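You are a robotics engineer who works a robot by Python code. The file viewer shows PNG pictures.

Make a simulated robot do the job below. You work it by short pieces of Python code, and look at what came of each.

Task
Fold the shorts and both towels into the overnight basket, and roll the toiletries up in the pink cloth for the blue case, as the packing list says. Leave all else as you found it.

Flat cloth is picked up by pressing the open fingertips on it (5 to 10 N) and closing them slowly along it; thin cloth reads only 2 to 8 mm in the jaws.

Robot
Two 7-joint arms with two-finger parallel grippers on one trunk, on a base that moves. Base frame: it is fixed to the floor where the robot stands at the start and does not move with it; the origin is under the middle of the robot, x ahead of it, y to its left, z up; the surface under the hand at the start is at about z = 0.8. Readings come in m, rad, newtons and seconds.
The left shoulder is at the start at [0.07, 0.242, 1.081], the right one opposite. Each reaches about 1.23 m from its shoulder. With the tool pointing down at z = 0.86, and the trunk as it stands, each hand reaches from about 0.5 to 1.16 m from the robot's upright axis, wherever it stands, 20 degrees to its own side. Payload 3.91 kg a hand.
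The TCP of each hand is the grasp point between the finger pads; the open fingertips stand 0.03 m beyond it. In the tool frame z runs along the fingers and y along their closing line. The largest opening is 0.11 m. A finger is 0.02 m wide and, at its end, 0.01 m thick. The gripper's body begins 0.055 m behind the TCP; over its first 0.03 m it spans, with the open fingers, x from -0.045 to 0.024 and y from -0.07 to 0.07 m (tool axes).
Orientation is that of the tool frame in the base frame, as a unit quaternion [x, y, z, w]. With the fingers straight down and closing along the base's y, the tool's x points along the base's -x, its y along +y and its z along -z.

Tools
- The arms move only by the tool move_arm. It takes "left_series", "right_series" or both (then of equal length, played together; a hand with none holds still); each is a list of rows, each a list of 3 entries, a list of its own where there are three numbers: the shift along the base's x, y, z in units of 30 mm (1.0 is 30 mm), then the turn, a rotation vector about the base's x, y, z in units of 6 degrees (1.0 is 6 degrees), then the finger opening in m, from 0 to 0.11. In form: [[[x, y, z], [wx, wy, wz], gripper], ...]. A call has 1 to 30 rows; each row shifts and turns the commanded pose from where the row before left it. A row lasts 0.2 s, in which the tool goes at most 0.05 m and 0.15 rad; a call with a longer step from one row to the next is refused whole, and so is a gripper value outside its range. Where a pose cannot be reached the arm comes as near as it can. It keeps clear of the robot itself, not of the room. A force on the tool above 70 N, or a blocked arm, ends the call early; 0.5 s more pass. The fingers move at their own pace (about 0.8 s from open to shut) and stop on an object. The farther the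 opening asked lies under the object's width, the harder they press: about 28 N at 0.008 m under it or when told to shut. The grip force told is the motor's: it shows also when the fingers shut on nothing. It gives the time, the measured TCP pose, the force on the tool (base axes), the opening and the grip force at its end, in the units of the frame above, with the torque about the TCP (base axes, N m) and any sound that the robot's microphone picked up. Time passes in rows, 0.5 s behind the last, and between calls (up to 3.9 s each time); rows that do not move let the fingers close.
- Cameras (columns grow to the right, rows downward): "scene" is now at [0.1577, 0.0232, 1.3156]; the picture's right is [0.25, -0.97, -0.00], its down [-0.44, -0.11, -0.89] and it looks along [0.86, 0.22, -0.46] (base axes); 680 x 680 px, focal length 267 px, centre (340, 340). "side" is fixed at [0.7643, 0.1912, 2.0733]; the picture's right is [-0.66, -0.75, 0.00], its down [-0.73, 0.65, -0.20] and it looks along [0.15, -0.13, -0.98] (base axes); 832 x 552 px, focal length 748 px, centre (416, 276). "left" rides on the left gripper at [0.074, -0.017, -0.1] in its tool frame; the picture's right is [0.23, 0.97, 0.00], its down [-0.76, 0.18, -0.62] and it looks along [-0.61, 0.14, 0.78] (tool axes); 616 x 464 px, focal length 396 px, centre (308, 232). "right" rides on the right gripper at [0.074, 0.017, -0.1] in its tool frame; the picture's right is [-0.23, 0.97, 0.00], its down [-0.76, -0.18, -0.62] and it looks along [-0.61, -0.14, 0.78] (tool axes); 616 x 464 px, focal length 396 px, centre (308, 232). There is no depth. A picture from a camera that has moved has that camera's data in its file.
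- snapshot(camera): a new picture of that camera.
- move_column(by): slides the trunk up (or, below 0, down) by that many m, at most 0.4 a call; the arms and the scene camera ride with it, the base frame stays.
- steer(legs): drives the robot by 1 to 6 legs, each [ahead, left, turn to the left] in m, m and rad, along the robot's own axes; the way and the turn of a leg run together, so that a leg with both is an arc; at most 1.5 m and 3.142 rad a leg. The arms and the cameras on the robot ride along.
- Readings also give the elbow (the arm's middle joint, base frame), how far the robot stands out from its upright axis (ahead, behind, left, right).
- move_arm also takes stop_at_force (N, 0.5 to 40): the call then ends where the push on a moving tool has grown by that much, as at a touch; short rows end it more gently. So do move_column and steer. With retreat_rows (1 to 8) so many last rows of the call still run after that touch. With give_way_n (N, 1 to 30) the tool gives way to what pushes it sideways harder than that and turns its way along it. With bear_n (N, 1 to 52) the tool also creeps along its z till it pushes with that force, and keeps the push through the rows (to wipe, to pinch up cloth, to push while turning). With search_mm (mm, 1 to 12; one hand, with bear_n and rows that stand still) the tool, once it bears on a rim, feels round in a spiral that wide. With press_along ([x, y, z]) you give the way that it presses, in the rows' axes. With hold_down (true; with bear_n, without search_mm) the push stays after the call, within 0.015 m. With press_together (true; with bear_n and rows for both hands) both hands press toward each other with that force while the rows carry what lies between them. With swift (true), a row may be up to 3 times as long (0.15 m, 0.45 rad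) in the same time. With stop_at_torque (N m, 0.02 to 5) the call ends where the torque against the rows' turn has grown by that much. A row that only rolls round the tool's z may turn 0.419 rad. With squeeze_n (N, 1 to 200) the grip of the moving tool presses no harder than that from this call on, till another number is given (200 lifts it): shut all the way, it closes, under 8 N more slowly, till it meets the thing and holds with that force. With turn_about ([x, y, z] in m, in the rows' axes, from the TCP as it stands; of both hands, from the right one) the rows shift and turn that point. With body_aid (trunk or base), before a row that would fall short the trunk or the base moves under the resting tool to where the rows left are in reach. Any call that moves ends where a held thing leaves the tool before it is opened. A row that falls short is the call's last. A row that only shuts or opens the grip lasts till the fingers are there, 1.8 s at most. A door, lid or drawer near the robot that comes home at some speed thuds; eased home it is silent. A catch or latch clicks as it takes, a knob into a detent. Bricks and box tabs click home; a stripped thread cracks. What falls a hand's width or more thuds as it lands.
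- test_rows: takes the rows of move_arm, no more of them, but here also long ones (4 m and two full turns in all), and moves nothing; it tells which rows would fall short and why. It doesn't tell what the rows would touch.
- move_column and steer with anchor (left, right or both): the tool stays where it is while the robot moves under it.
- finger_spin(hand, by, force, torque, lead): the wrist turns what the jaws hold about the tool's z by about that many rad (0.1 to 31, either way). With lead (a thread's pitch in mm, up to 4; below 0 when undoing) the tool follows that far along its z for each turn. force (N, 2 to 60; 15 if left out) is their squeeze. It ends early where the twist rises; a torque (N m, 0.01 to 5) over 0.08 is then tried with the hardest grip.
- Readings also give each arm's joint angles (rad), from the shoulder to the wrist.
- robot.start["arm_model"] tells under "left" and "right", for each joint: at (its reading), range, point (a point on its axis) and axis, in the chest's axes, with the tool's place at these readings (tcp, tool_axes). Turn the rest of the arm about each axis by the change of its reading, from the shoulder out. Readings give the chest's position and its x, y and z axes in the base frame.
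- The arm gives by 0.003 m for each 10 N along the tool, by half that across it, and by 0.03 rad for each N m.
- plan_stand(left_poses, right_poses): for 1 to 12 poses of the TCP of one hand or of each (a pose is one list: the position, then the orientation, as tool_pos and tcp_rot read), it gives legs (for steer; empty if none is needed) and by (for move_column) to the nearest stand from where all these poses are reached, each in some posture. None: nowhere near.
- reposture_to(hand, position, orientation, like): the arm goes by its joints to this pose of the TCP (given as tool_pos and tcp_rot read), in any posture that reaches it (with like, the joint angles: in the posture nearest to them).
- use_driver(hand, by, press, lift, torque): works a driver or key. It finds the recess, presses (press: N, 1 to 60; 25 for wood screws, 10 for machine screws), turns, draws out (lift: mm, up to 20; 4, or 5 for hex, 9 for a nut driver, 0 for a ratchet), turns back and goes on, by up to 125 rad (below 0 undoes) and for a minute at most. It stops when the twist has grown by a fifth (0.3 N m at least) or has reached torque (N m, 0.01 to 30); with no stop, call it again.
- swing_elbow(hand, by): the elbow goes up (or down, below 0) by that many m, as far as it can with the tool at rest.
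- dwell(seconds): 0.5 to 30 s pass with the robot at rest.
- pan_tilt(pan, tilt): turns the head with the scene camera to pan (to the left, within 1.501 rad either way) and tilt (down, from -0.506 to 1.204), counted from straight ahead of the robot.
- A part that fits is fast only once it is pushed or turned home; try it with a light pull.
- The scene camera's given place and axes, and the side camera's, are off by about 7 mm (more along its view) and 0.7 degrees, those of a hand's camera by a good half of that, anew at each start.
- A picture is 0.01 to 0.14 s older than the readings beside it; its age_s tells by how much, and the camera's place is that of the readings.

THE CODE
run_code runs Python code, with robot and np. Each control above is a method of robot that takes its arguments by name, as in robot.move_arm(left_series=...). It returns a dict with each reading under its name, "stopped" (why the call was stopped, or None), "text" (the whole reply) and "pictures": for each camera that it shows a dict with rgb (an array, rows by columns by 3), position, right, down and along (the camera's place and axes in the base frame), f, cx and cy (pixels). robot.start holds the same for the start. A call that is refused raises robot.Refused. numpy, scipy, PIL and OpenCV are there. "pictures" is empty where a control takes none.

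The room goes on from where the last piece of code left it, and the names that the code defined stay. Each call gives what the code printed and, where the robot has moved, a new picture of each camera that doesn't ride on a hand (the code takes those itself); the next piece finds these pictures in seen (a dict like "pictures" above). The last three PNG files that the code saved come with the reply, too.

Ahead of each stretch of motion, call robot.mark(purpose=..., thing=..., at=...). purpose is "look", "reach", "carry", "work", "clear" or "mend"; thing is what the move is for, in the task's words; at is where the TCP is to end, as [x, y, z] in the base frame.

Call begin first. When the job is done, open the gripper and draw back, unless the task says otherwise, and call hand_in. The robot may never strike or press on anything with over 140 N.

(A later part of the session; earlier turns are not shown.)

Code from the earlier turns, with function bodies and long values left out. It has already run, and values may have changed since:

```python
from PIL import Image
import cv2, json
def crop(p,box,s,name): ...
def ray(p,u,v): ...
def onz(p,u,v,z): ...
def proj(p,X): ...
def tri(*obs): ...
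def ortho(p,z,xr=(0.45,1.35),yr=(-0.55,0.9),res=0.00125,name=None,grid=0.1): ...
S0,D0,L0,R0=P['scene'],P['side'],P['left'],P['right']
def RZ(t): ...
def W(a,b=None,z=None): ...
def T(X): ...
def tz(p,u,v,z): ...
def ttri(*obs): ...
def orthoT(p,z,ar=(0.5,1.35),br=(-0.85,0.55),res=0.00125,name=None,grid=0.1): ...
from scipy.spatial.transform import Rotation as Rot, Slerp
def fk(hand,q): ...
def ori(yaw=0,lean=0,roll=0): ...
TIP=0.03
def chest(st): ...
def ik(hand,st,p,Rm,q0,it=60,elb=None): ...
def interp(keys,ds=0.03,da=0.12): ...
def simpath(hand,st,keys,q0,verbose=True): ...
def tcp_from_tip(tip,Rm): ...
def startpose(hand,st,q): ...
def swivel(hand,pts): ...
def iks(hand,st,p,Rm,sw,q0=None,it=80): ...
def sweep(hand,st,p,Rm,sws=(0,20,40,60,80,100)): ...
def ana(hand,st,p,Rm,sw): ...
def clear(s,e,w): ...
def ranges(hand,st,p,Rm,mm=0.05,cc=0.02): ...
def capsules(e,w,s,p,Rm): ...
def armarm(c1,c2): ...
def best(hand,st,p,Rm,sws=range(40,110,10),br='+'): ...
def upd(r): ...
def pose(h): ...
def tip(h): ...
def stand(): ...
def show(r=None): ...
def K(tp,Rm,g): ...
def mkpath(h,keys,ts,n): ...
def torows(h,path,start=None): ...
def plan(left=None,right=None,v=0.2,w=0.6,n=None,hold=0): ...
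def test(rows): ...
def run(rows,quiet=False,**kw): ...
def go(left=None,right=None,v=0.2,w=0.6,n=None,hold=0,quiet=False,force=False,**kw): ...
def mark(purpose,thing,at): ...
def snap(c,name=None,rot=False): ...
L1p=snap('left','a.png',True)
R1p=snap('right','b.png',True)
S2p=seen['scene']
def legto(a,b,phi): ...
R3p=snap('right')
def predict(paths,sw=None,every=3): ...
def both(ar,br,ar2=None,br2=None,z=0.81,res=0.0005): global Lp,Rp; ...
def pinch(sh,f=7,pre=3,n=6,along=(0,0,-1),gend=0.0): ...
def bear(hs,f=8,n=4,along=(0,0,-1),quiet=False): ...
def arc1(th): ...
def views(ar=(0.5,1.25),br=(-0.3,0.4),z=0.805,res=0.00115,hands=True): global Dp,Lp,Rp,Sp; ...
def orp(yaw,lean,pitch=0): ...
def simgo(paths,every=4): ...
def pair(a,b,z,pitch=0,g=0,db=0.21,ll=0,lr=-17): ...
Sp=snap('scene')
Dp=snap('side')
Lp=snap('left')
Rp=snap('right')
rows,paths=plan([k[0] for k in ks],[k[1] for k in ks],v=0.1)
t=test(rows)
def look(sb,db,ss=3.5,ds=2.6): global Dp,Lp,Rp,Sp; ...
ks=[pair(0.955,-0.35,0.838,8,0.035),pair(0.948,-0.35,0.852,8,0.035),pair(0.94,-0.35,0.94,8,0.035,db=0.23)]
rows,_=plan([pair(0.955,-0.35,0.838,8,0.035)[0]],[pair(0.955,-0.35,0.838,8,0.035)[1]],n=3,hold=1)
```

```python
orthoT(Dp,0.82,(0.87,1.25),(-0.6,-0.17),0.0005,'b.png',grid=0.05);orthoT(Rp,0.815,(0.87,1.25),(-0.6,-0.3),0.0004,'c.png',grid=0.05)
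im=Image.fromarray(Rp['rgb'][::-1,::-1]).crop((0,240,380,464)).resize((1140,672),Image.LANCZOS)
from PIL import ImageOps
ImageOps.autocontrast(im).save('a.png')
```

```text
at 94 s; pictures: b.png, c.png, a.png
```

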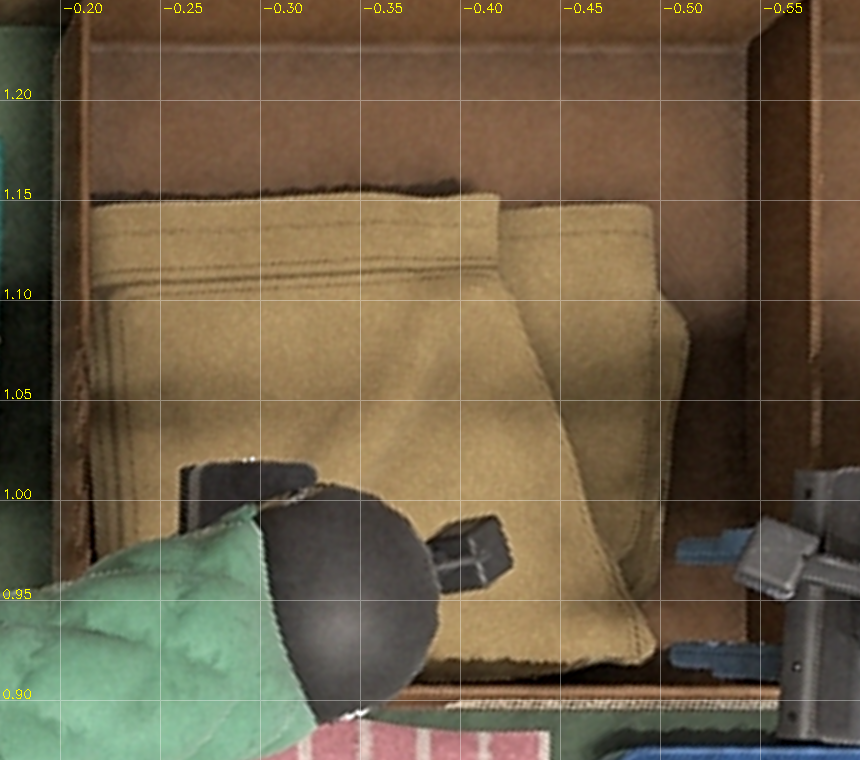

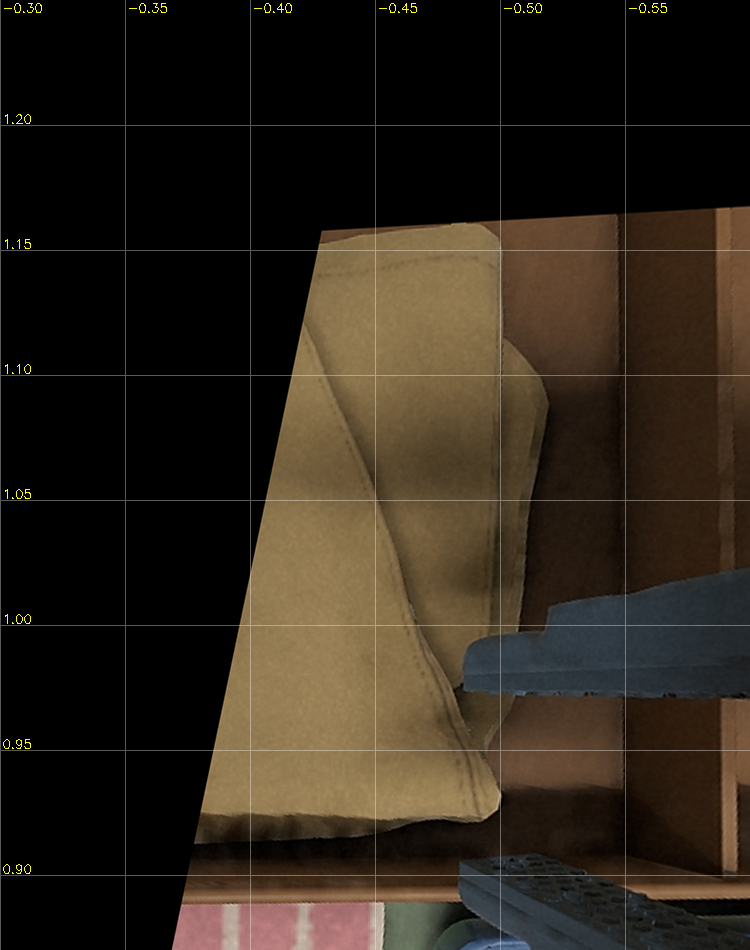

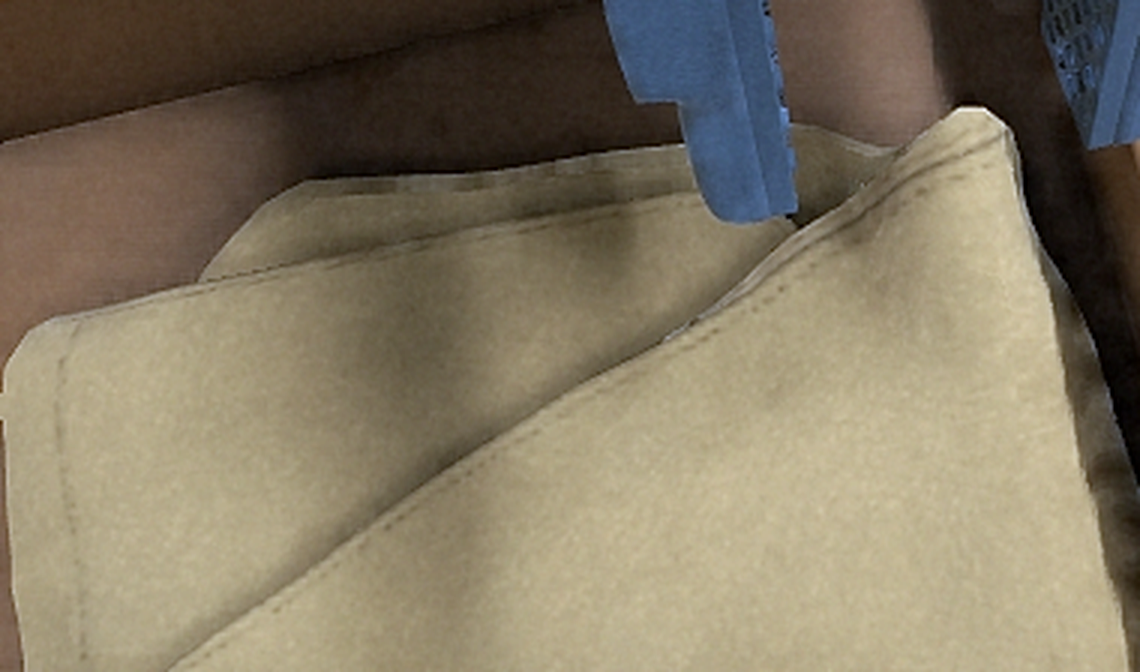

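```python
def front(p,a,br=(-0.4,0.5),zr=(1.0,1.4),res=0.0008,grid=0.05):
    zs=np.arange(zr[1],zr[0],-res);ys=np.arange(br[1],br[0],-res)
    Zz,Y=np.meshgrid(zs,ys,indexing='ij');Pw=W(np.stack([np.full_like(Y,a),Y,Zz],-1));uv=proj(p,Pw).astype(np.float32)
    uv[((Pw-p['position'])@p['along'])<0.01]=-100
    im=cv2.remap(np.ascontiguousarray(p['rgb']),uv[...,0],uv[...,1],cv2.INTER_CUBIC);ov=im.copy()
    gz=np.arange(np.ceil(zr[0]/grid-1e-6)*grid,zr[1],grid);gy=np.arange(np.ceil(br[0]/grid-1e-6)*grid,br[1],grid)
    for z in gz:r=int(round((zr[1]-z)/res));cv2.line(ov,(0,r),(im.shape[1],r),(255,255,255),1)
    for y in gy:c=int(round((br[1]-y)/res));cv2.line(ov,(c,0),(c,im.shape[0]),(255,255,255),1)
    im=cv2.addWeighted(im,0.65,ov,0.35,0)
    for z in gz:r=int(round((zr[1]-z)/res));cv2.putText(im,'%.2f'%z,(2,r-2),0,0.42,(255,255,0),1)
    for y in gy:c=int(round((br[1]-y)/res));cv2.putText(im,'%.2f'%y,(c+2,12),0,0.42,(255,255,0),1)
    return im
Image.fromarray(np.vstack([front(S0,1.175,zr=(1.05,1.37)),front(Sp,1.175,zr=(1.05,1.37))])).save('a.png')
Image.fromarray(np.vstack([front(L1p,1.175,zr=(1.05,1.37)),front(R3p,1.175,zr=(1.05,1.37))])).save('b.png')
Image.fromarray(np.vstack([front(Dp,1.175,zr=(1.05,1.37))])).save('c.png')
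print(T(S0['position']),T(Sp['position']),T(L1p['position']),T(R3p['position']),T(Dp['position']))
```

```text
[ 0.15875867 -0.01425535  1.3156    ] [ 0.35113157 -0.27959528  1.6208    ] [0.75132789 0.09410615 1.768     ] [ 0.76039344 -0.12815115  1.8403    ] [0.78781708 0.00749484 2.0733    ]
at 94 s; pictures: a.png, b.png, c.png
```

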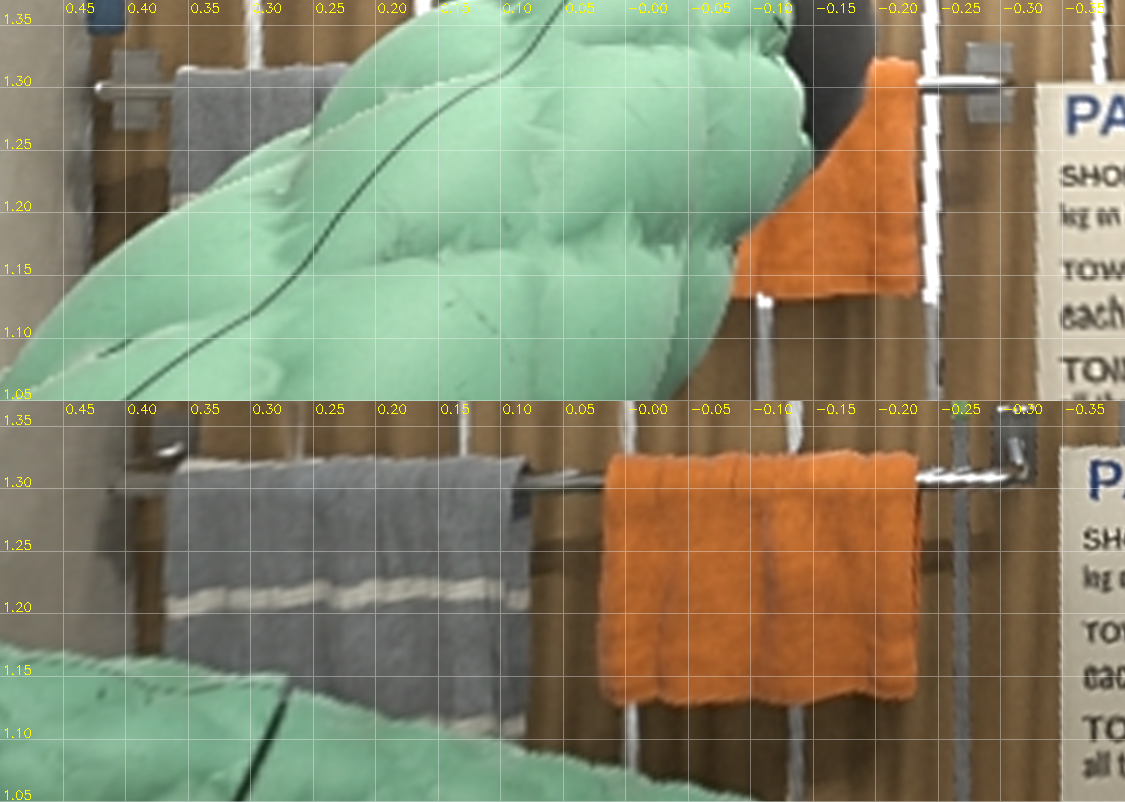

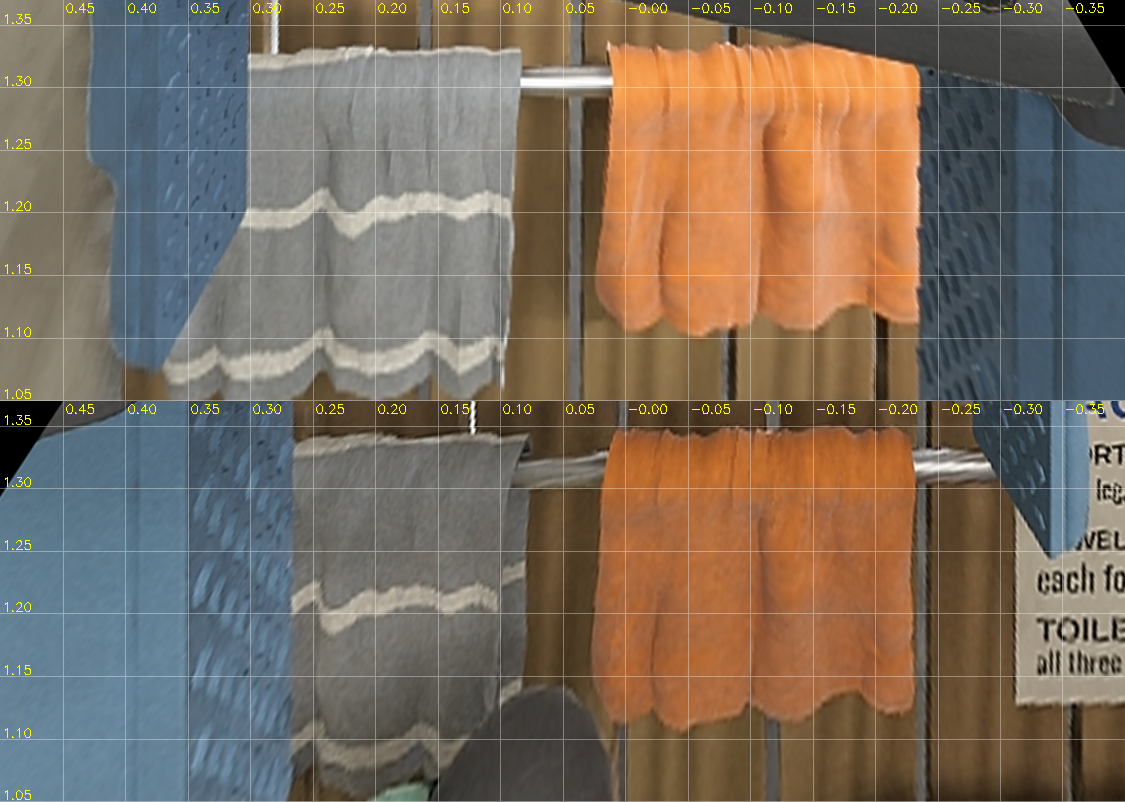

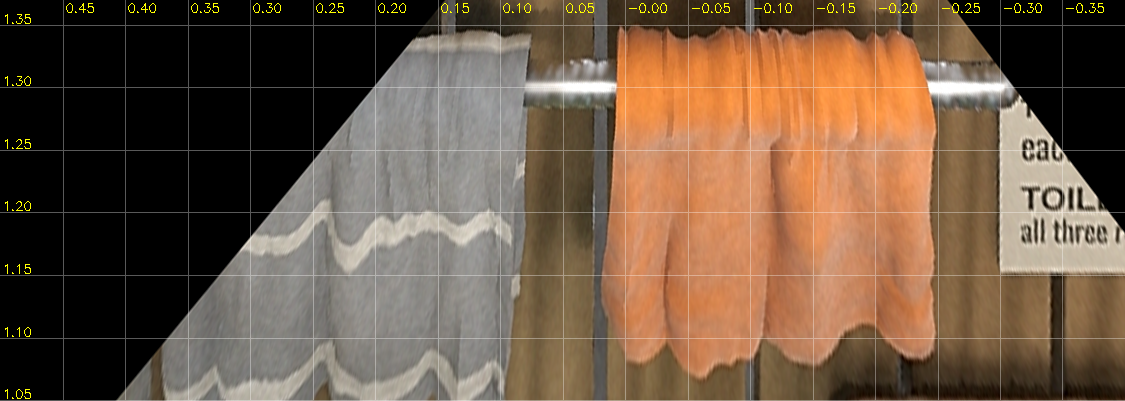

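```python
print('poster',[tz(S2p,u,v,0.8) for u,v in [(533,383),(607,453)]],ttri((S2p,583,337),(R1p,615-443,463-124)))
print('rail',ttri((S2p,271,294),(L1p,615-337,463-203)))
def chk(st,keys,swl=67,swr=98):
    for kl,kr in keys:
        s='';caps=[]
        for h,k,sw in(('left',kl,swl),('right',kr,swr)):
            if k is None: continue
            so=[x for j,x in enumerate(ana(h,st,k[0],k[1],sw)) if j<2 and x[0][5]>0]
            if not so:s+=' | unreach';continue
            q,m,e,w,sh=so[0];caps.append(capsules(e,w,sh,k[0],k[1]));s+=' | %s m%.2f e%s c%.2f q2 %.2f q5 %.1f q7 %.1f'%((k[0]+TIP*k[1][:,2]).round(2),m,e.round(2),clear(sh,e,w),q[1],q[4],q[6])
        print(s+(' aa %.2f'%armarm(*caps) if len(caps)==2 else ''))
def fn(a,b,z,roll=0,g=0,da=0.2,lf=0,ln=12):
    """far (left) and near (right) hand, closing along b; roll>0: hands lean to the left"""
    Rr=Rot.from_euler('x',-roll,degrees=True).as_matrix()
    return K([a+da/2,b,z],Rr@ori(0,lf),g),K([a-da/2,b,z],Rr@ori(0,ln),g)
for st in [(0.23,-0.42,20,0.3)]:
    chk(st,[pair(1.183,0.222,1.293,30,db=0.227),pair(1.1,0.18,1.5,35,db=0.227),pair(1.0,-0.03,1.35,25,db=0.227),pair(1.0,-0.04,1.02,20,db=0.227),pair(0.78,-0.04,0.82,35,db=0.227),fn(0.88,-0.04,0.805),fn(0.88,-0.1,1.05),pair(1.183,-0.11,1.293,30,db=0.2,lr=-22)])
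for st in [(0.23,-0.42,-15,0.3),(0.23,-0.42,-5,0.3),(0.28,-0.42,-5,0.3)]:
    print(st);chk(st,[fn(1.05,-0.45,1.05),fn(1.05,-0.6,0.93),fn(1.05,-0.71,0.82,-15),fn(1.05,-0.72,0.93),fn(1.05,-0.6,0.82,25)])
```

```text
poster [array([ 1.2729, -1.1981,  0.8   ]), array([ 0.8483, -1.1999,  0.8   ])] (array([ 1.2372, -1.3019,  1.0789]), [[-1.0, -0.1], [-1.1, -0.0]])
rail (array([1.1813, 0.0479, 1.2954]), [[0.5, -0.3], [1.1, -0.7]])
 | [1.18 0.34 1.29] m0.52 e[0.59 0.21 1.49] c0.07 q2 0.51 q5 -1.0 q7 -1.8 | [1.18 0.11 1.29] m0.43 e[ 0.88 -0.41  1.4 ] c0.37 q2 0.03 q5 -2.0 q7 -0.4 aa 0.06
 | [1.1  0.29 1.5 ] m0.41 e[0.48 0.24 1.62] c0.12 q2 0.64 q5 -1.0 q7 -1.6 | [1.1  0.07 1.5 ] m0.51 e[ 0.89 -0.46  1.5 ] c0.41 q2 0.11 q5 -2.0 q7 -0.3 aa 0.06
 | [1.   0.08 1.35] m0.45 e[0.45 0.27 1.61] c0.12 q2 0.72 q5 -1.3 q7 -1.1 | [ 1.   -0.14  1.35] m0.48 e[ 0.92 -0.69  1.42] c0.49 q2 0.55 q5 -1.9 q7 -0.0 aa 0.06
 | [1.   0.07 1.02] m0.46 e[0.52 0.28 1.43] c0.10 q2 0.69 q5 -1.7 q7 -0.9 | [ 1.   -0.15  1.02] m0.67 e[ 0.9  -0.72  1.24] c0.34 q2 0.59 q5 -2.2 q7 0.0 aa 0.06
 | [0.78 0.07 0.82] m0.07 e[0.36 0.35 1.3 ] c0.04 q2 1.00 q5 -2.8 q7 -0.2 | [ 0.78 -0.15  0.82] m-0.04 e[ 0.86 -0.66  1.12] c0.12 q2 0.45 q5 -2.9 q7 0.5 aa 0.06
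 | [ 0.98 -0.04  0.8 ] m0.47 e[0.62 0.18 1.3 ] c0.15 q2 0.42 q5 -1.6 q7 -2.5 | [ 0.78 -0.04  0.8 ] m0.58 e[ 0.86 -0.51  1.14] c0.15 q2 0.18 q5 -2.2 q7 -1.2 aa 0.06
 | [ 0.98 -0.1   1.05] m0.52 e[0.62 0.19 1.46] c0.19 q2 0.45 q5 -1.4 q7 -2.4 | [ 0.78 -0.1   1.05] m0.33 e[ 0.91 -0.57  1.26] c0.36 q2 0.32 q5 -2.0 q7 -1.2 aa 0.05
 | [ 1.18 -0.01  1.29] m0.58 e[0.61 0.17 1.54] c0.22 q2 0.41 q5 -1.4 q7 -1.0 | [ 1.18 -0.21  1.29] m0.78 e[ 0.91 -0.75  1.38] c0.48 q2 0.67 q5 -1.9 q7 -0.4 aa 0.05
(0.23, -0.42, -15, 0.3)
 | [ 1.15 -0.45  1.05] m0.50 e[ 0.88 -0.06  1.44] c0.40 q2 0.59 q5 -1.4 q7 -2.1 | [ 0.95 -0.45  1.05] m0.49 e[ 0.71 -0.91  1.27] c0.37 q2 0.28 q5 -2.0 q7 -1.9 aa 0.06
 | [ 1.15 -0.6   0.93] m0.53 e[ 0.91 -0.21  1.36] c0.28 q2 0.31 q5 -1.4 q7 -2.1 | [ 0.95 -0.6   0.93] m0.64 e[ 0.62 -1.01  1.2 ] c0.27 q2 0.51 q5 -2.1 q7 -2.1 aa 0.06
 | [ 1.15 -0.71  0.82] m0.28 e[ 0.83 -0.44  1.23] c0.16 q2 -0.12 q5 -1.4 q7 -2.2 | [ 0.95 -0.71  0.82] m0.60 e[ 0.52 -1.07  1.15] c0.15 q2 0.69 q5 -2.0 q7 -2.4 aa 0.06
 | [ 1.15 -0.72  0.93] m0.49 e[ 0.89 -0.33  1.33] c0.28 q2 0.09 q5 -1.3 q7 -2.1 | [ 0.95 -0.72  0.93] m0.67 e[ 0.56 -1.08  1.2 ] c0.27 q2 0.68 q5 -2.1 q7 -2.3 aa 0.06
 | [ 1.15 -0.6   0.82] m0.51 e[ 0.9  -0.16  1.28] c0.14 q2 0.40 q5 -1.1 q7 -2.4 | [ 0.95 -0.6   0.82] m0.37 e[ 0.66 -0.93  1.14] c0.14 q2 0.33 q5 -2.4 q7 -2.1 aa 0.06
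(0.23, -0.42, -5, 0.3)
 | [ 1.15 -0.45  1.05] m0.55 e[ 0.85 -0.08  1.43] c0.40 q2 0.35 q5 -1.3 q7 -2.2 | [ 0.95 -0.45  1.05] m0.47 e[ 0.75 -0.93  1.26] c0.36 q2 0.49 q5 -2.0 q7 -1.8 aa 0.06
 | [ 1.15 -0.6   0.93] m0.46 e[ 0.86 -0.24  1.34] c0.28 q2 0.06 q5 -1.3 q7 -2.2 | [ 0.95 -0.6   0.93] m0.62 e[ 0.65 -1.03  1.2 ] c0.27 q2 0.72 q5 -2.1 q7 -2.0 aa 0.06
 | unreach | [ 0.95 -0.71  0.82] m0.64 e[ 0.54 -1.08  1.14] c0.15 q2 0.89 q5 -2.0 q7 -2.4
 | [ 1.15 -0.72  0.93] m0.21 e[ 0.83 -0.37  1.31] c0.28 q2 -0.19 q5 -1.3 q7 -2.2 | [ 0.95 -0.72  0.93] m0.61 e[ 0.57 -1.09  1.2 ] c0.27 q2 0.89 q5 -2.1 q7 -2.2 aa 0.06
 | [ 1.15 -0.6   0.82] m0.50 e[ 0.86 -0.19  1.27] c0.14 q2 0.15 q5 -1.0 q7 -2.5 | [ 0.95 -0.6   0.82] m0.34 e[ 0.68 -0.94  1.14] c0.14 q2 0.53 q5 -2.4 q7 -2.0 aa 0.06
(0.28, -0.42, -5, 0.3)
 | [ 1.15 -0.45  1.05] m0.53 e[ 0.9  -0.05  1.45] c0.40 q2 0.40 q5 -1.4 q7 -2.1 | [ 0.95 -0.45  1.05] m0.45 e[ 0.79 -0.94  1.26] c0.36 q2 0.51 q5 -2.0 q7 -1.7 aa 0.06
 | [ 1.15 -0.6   0.93] m0.52 e[ 0.92 -0.21  1.36] c0.28 q2 0.11 q5 -1.4 q7 -2.0 | [ 0.95 -0.6   0.93] m0.50 e[ 0.68 -1.04  1.2 ] c0.27 q2 0.77 q5 -2.2 q7 -2.0 aa 0.06
 | [ 1.15 -0.71  0.82] m0.07 e[ 0.83 -0.43  1.23] c0.16 q2 -0.33 q5 -1.4 q7 -2.2 | [ 0.95 -0.71  0.82] m0.64 e[ 0.55 -1.1   1.14] c0.15 q2 0.94 q5 -2.1 q7 -2.3 aa 0.06
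 | [ 1.15 -0.72  0.93] m0.29 e[ 0.9  -0.33  1.33] c0.28 q2 -0.11 q5 -1.3 q7 -2.1 | [ 0.95 -0.72  0.93] m0.50 e[ 0.59 -1.11  1.2 ] c0.27 q2 0.95 q5 -2.2 q7 -2.2 aa 0.06
 | [ 1.15 -0.6   0.82] m0.48 e[ 0.91 -0.16  1.28] c0.14 q2 0.21 q5 -1.1 q7 -2.3 | [ 0.95 -0.6   0.82] m0.31 e[ 0.72 -0.96  1.14] c0.14 q2 0.57 q5 -2.4 q7 -1.9 aa 0.06
at 94 s; pictures: none, as the robot has not moved
```

```python
mark('reach','grey towel',[1.13,0.335,1.385])
show(robot.steer(legs=[legto(0.23,-0.42,20)]))
ks=[pair(0.99,-0.2,1.08,15,0.05,db=0.23),pair(1.04,0.08,1.3,26,0.06,db=0.23),pair(1.09,0.2,1.372,30,0.06,db=0.227),pair(1.14,0.221,1.362,30,0.06,db=0.227)]
rows,paths=plan([k[0] for k in ks],[k[1] for k in ks],v=0.2);t=test(rows);print(len(rows['left']),t);predict(paths,every=4)
if t=='every row is in reach':run(rows)
look((250,240,490,400),(0,0,340,552),4,1.8)
```

```text
stopped: None t 96.2 []
l tip [ 0.9603 -0.2512  0.94  ] z [ 0.14  0.02 -0.99] x [ 0.09 -1.   -0.  ] w 0.0349 gf 0.1 F [0.4 0.7 0.2] 
   elb [0.68 0.12 1.39] sw 69 q [ 1.62  0.27 -2.05  1.71 -1.75  1.05 -0.32]
r tip [ 0.9798 -0.4802  0.9397] z [ 0.11  0.3  -0.95] x [-0.12  0.95  0.29] w 0.0347 gf 0.1 F [0.  0.2 0.4] 
   elb [ 0.74 -1.    1.24] sw 93 q [ 0.94  1.14 -1.28  2.03 -1.94  1.1  -0.45]
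stand (np.float64(0.233), np.float64(-0.416), np.float64(20.2), 0.305)
21 every row is in reach
 0 | l m0.51 e[0.68 0.13 1.4 ] c0.25 | r m0.49 e[ 0.76 -0.98  1.24] c0.29 aa 0.06
 4 | l m0.54 e[0.62 0.2  1.45] c0.19 | r m0.46 e[ 0.83 -0.92  1.29] c0.37 aa 0.06
 8 | l m0.53 e[0.54 0.26 1.5 ] c0.12 | r m0.53 e[ 0.9  -0.8   1.34] c0.44 aa 0.06
12 | l m0.47 e[0.47 0.29 1.55] c0.10 | r m0.63 e[ 0.93 -0.65  1.41] c0.49 aa 0.06
16 | l m0.44 e[0.46 0.29 1.57] c0.10 | r m0.60 e[ 0.91 -0.51  1.45] c0.43 aa 0.06
20 | l m0.51 e[0.54 0.25 1.54] c0.08 | r m0.47 e[ 0.89 -0.43  1.46] c0.37 aa 0.06
20 | l m0.51 e[0.54 0.25 1.54] c0.08 | r m0.47 e[ 0.89 -0.43  1.46] c0.37 aa 0.06
stopped: None t 101.7 ["left joints allow a turn about the tool's z of: [1.222, -4.887]", "right joints allow a turn about the tool's z of: [3.665, -2.618]"]
l tip [1.1393 0.3381 1.3612] z [ 0.5  -0.   -0.87] x [-0. -1.  0.] w 0.0598 gf 0.1 F [1.  2.8 0.1] 
   elb [0.52 0.27 1.51] sw 82 q [ 1.87  0.66 -1.81  0.97 -1.32  1.13 -1.62]
r tip [1.1415 0.1076 1.3608] z [ 0.48  0.29 -0.83] x [-0.14  0.96  0.25] w 0.0595 gf 0.1 F [0.6 1.8 0.4] 
   elb [ 0.89 -0.43  1.42] sw 105 q [ 1.6   0.05 -1.25  1.08 -2.13  1.44 -0.32]
stand (np.float64(0.233), np.float64(-0.416), np.float64(20.2), 0.305)
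at 102 s; pictures: scene, side, b.png, c.png, a.png
```

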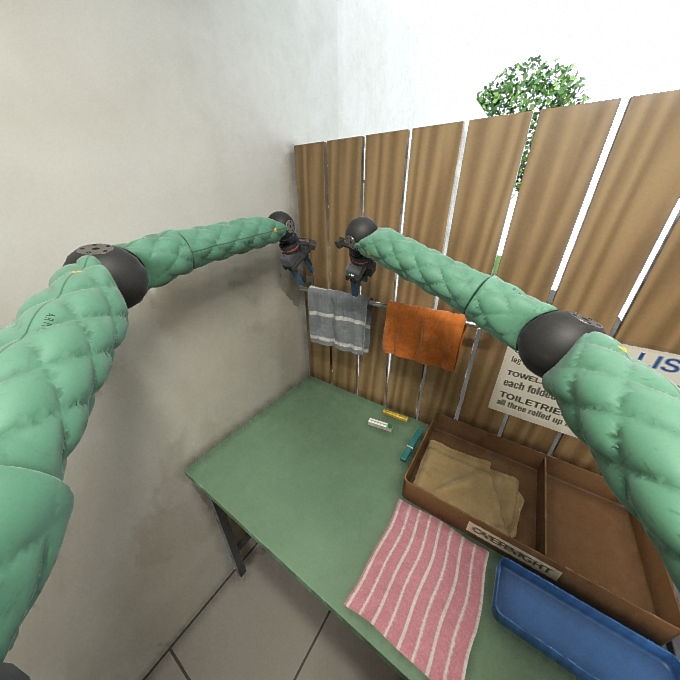

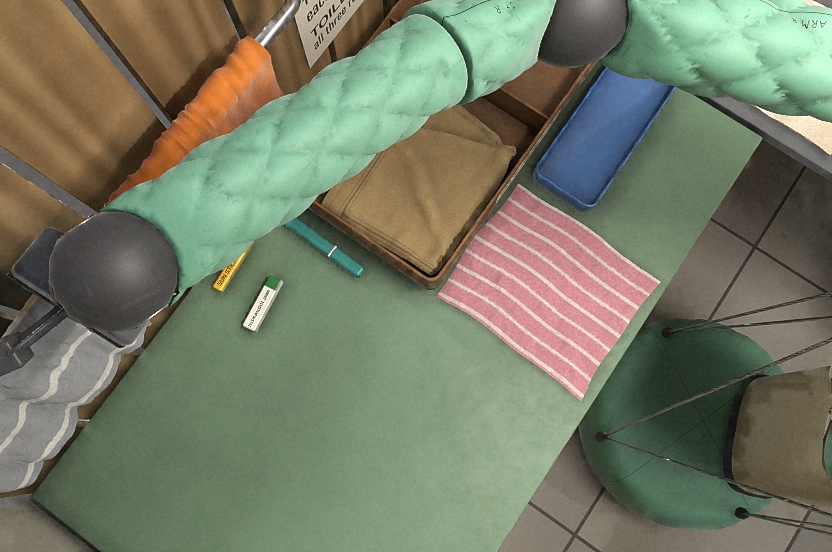

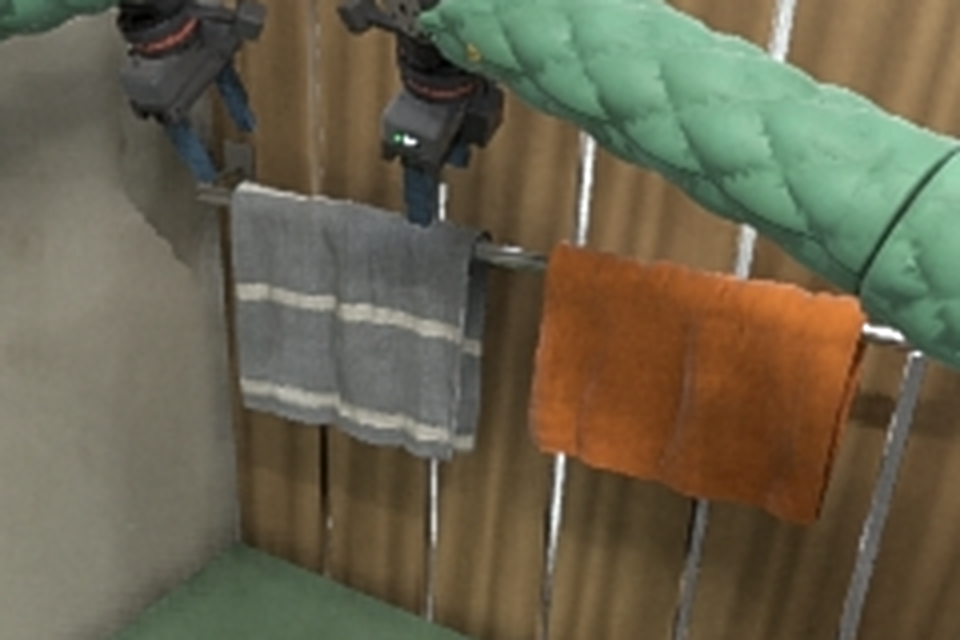

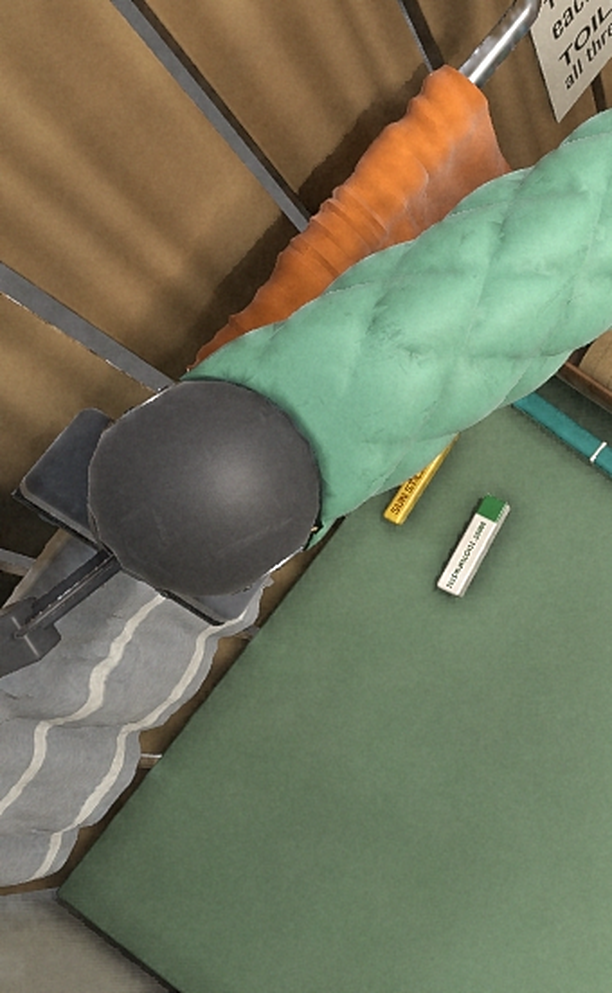

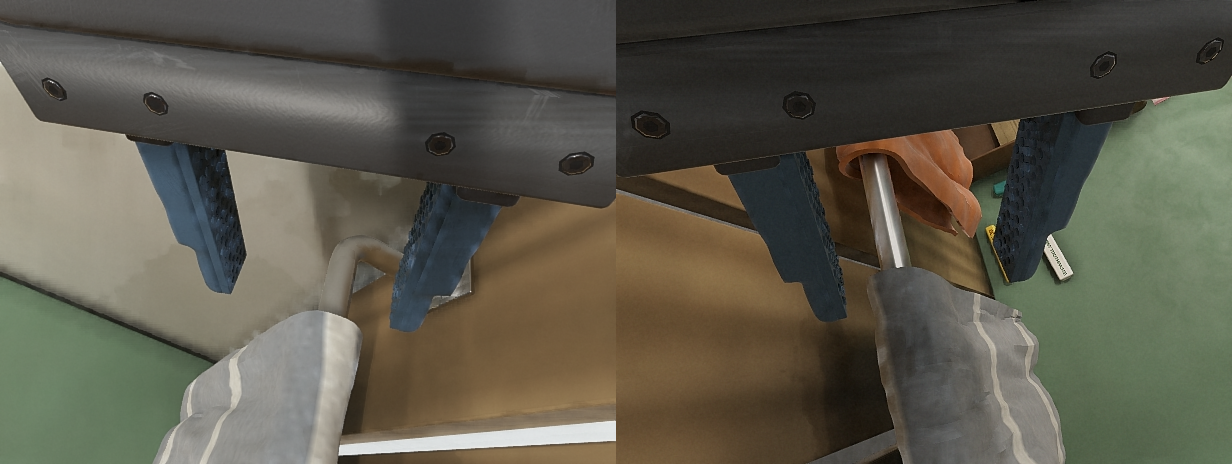

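```python
def rr(u,v): return 615-u,463-v
def railfit(obs):
    A=[];bb=[]
    for p,u,v,wt in obs:
        o,d=ray(p,u,v);o=T(o);d=T(d);n=np.array([d[2],-d[0]]);n/=np.linalg.norm(n);A.append(n*wt);bb.append(wt*n@o[[0,2]])
    x=np.linalg.lstsq(np.array(A),np.array(bb),rcond=None)[0];return x.round(4),((np.array(A)@x-bb)/[o[3] for o in obs]).round(4)
obs=[(Rp,*rr(257.5,170),2),(Rp,*rr(276,260),2),(Lp,*rr(335,300),2),(L1p,*rr(337,203),1),(S0,418,207.5,1),(D0,98,247,0.7),(S2p,271,293.5,0.7)]
print(railfit(obs))
def ona(p,u,v,a):
    o,d=ray(p,u,v);o=T(o);d=T(d);return (o+d*(a-o[0])/d[0]).round(4)
print('ends',tz(Lp,*rr(330,312),1.318),tz(Rp,*rr(280,268),1.318), 'orange L',tz(Rp,*rr(255,153),1.318))
o,d=ray(Rp,*rr(276,260));print('dist',np.linalg.norm(onz(Rp,*rr(276,260),1.3)-o)*30/396)
Image.fromarray(Rp['rgb'][::-1,::-1]).crop((180,110,460,464)).resize((840,1062),Image.LANCZOS).save('a.png')
```

```text
(array([1.1839, 1.2984]), array([ 0.0003,  0.0001,  0.0011, -0.0028,  0.0019, -0.0071, -0.0028]))
ends [1.1737 0.359  1.318 ] [1.1727 0.0823 1.318 ] orange L [1.1737 0.0102 1.318 ]
dist 0.017558033949677417
at 102 s; pictures: a.png
```

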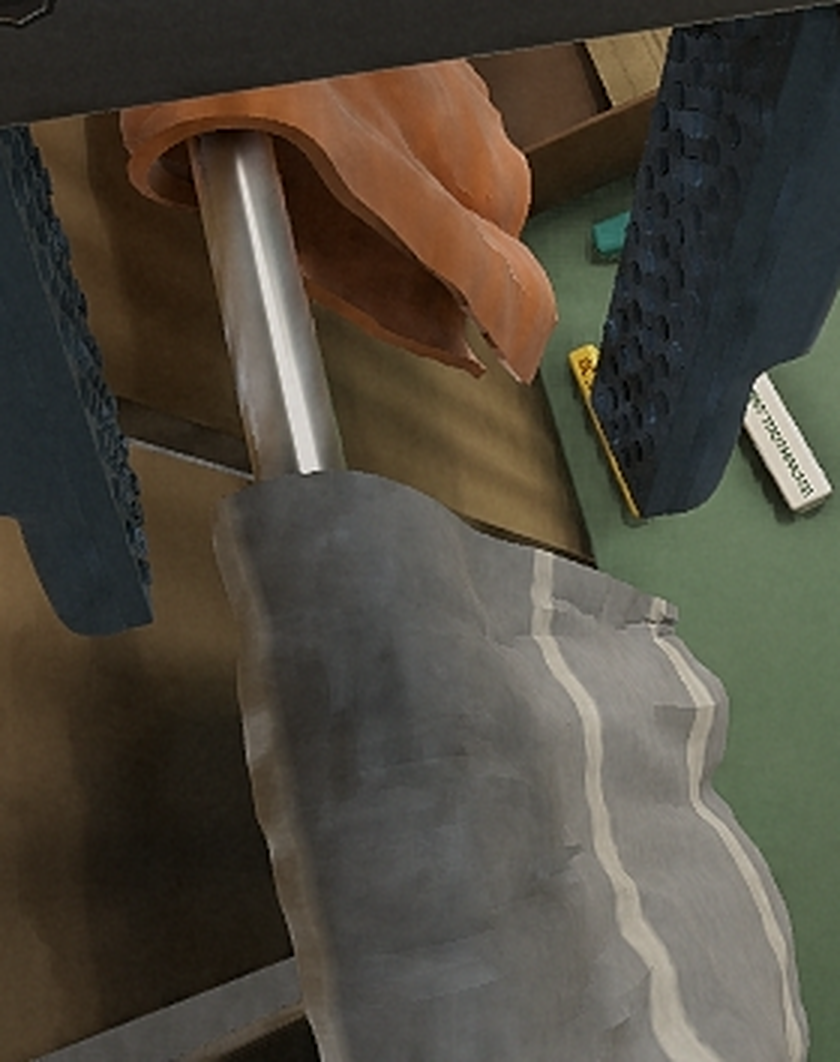

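```python
RC=np.array([1.183,0,1.299])
def onrail(b,yaw,lean,p,depth,off,g):
    pr=np.radians(p);u=np.array([np.sin(pr),0,-np.cos(pr)]);n=np.array([np.cos(pr),0,np.sin(pr)])
    return K(RC+[0,b,0]+u*depth+n*off,orp(yaw,lean,p),g)
GL=lambda d,o,g:onrail(0.334,90,0,30,d,o,g)
GR=lambda d,o,g:onrail(0.109,-90,-15,24,d,o,g)
mark('reach','grey towel',[1.18,0.334,1.305])
go([GL(-0.02,0,0.06),GL(0.024,0,0.06)],[GR(-0.02,0,0.06),GR(0.029,0,0.06)],v=0.08,quiet=True)
rows,_=plan([GL(0.024,-0.007,0.0)],[GR(0.029,-0.007,0.0)],n=2,hold=6)
for h in rows:
    for r_ in rows[h]: r_[2]=0.0
run(rows,squeeze_n=4)
look((250,240,490,400),(0,0,340,552),4,1.8)
```

```text
stopped: None t 105.9 ["left joints allow a turn about the tool's z of: [1.222, -4.887]", "right joints allow a turn about the tool's z of: [3.665, -2.443]"]
l tip [1.1921 0.3329 1.2755] z [ 0.5  -0.   -0.87] x [ 0.   -1.    0.01] w 0.0309 gf 2.7 F [4.6 3.8 3.2] 
   elb [0.57 0.24 1.46] sw 81 q [ 1.75  0.56 -1.78  0.82 -1.32  1.06 -1.69]
r tip [1.1909 0.1086 1.2702] z [ 0.39  0.26 -0.88] x [-0.1   0.97  0.24] w 0.0339 gf 2.5 F [5.4 2.2 1.9] 
   elb [ 0.88 -0.4   1.38] sw 106 q [ 1.54 -0.   -1.26  0.88 -2.08  1.37 -0.42]
stand (np.float64(0.233), np.float64(-0.416), np.float64(20.2), 0.305)
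at 106 s; pictures: scene, side, b.png, c.png, a.png
```

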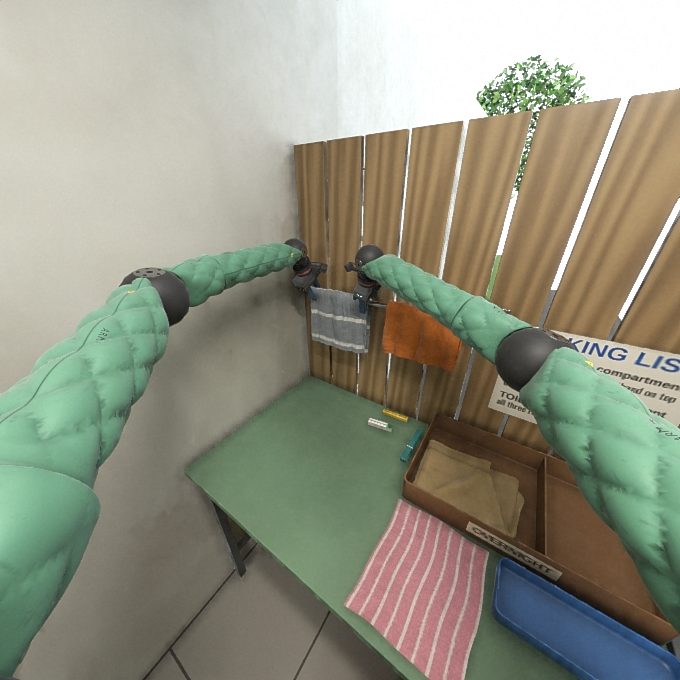

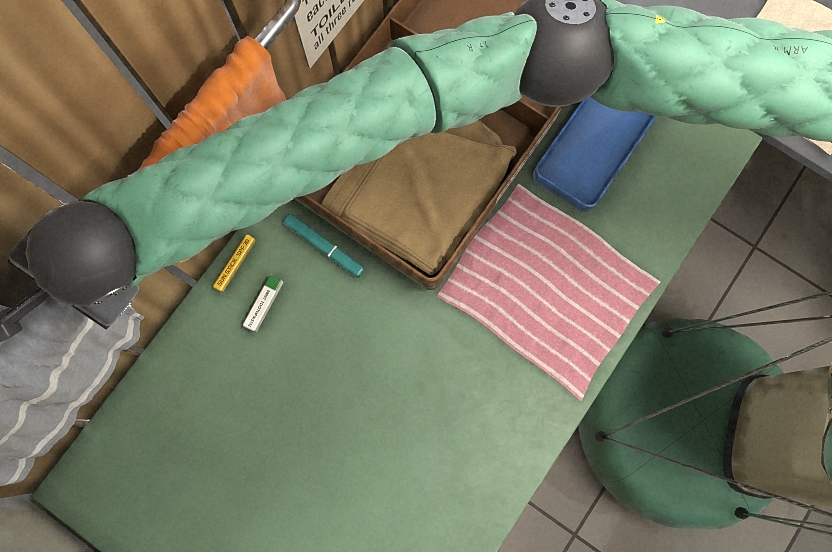

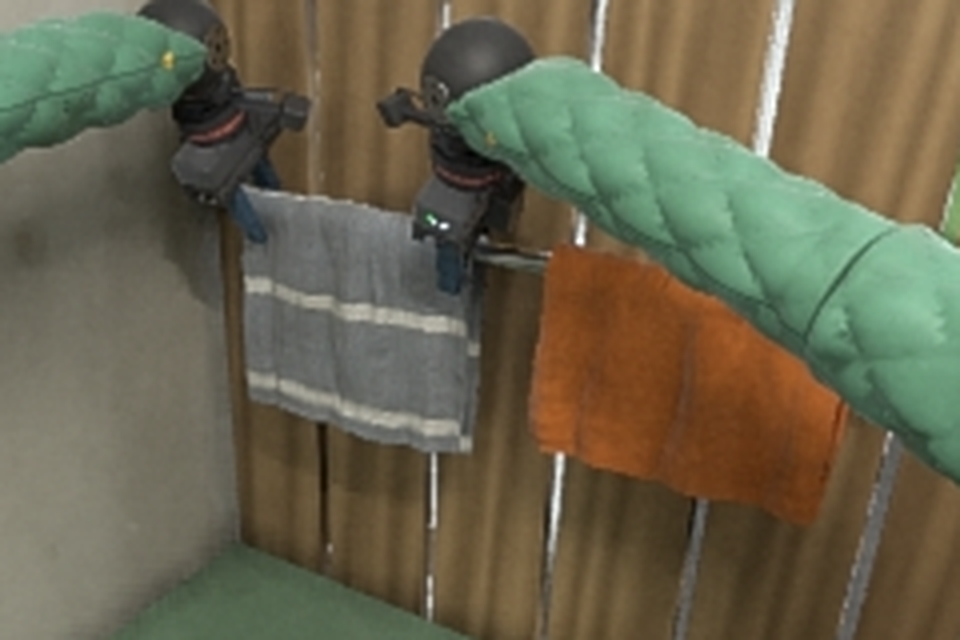

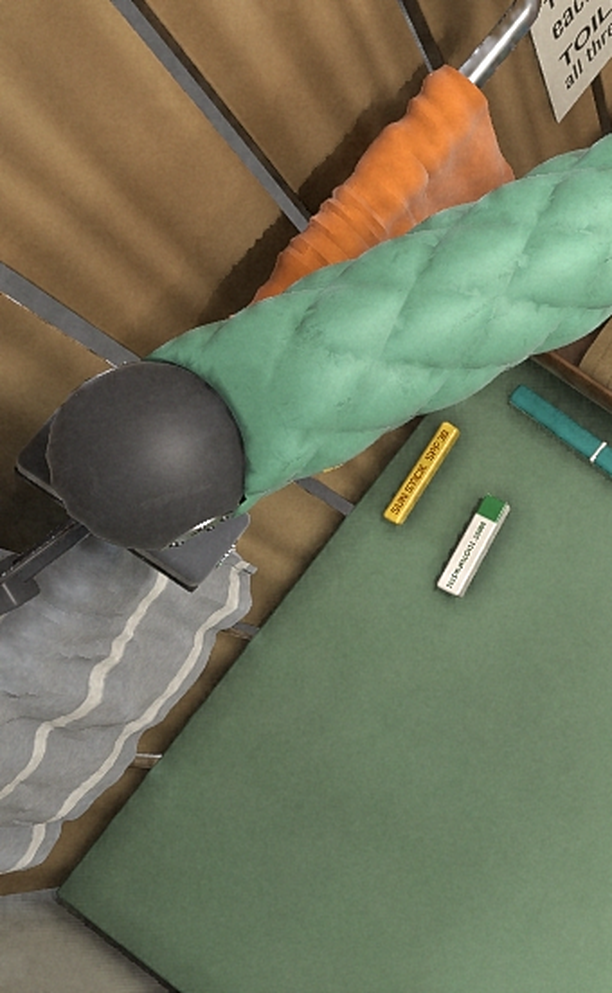

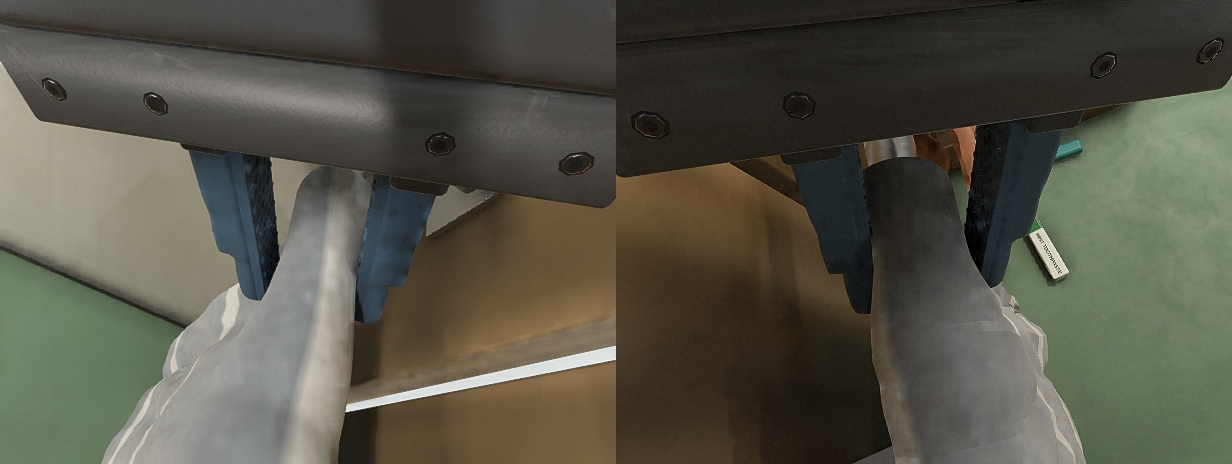

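```python
mark('work','grey towel',[1.175,0.334,1.315])
go([GL(0.012,-0.006,0),GL(0.011,0.0,0)],[GR(0.012,-0.006,0),GR(0.011,0.0,0)],n=6,hold=3,squeeze_n=5)
look((250,240,490,400),(0,0,340,552),4,1.8)
```

```text
stopped: None t 108.6 ["left joints allow a turn about the tool's z of: [1.222, -4.887]", "right joints allow a turn about the tool's z of: [3.665, -2.443]"]
l tip [1.1869 0.3351 1.2906] z [ 0.51  0.   -0.86] x [-0.01 -1.   -0.  ] w 0.0253 gf 2.7 F [3.  4.  3.2] 
   elb [0.57 0.24 1.47] sw 81 q [ 1.77  0.57 -1.78  0.83 -1.33  1.07 -1.69]
r tip [1.1862 0.1095 1.2889] z [ 0.4   0.26 -0.88] x [-0.11  0.97  0.23] w 0.0278 gf 3.5 F [6.5 2.1 3. ] 
   elb [ 0.88 -0.4   1.39] sw 106 q [ 1.56 -0.   -1.26  0.88 -2.08  1.39 -0.43]
stand (np.float64(0.233), np.float64(-0.416), np.float64(20.2), 0.305)
at 110 s; pictures: scene, side, b.png, c.png, a.png
```

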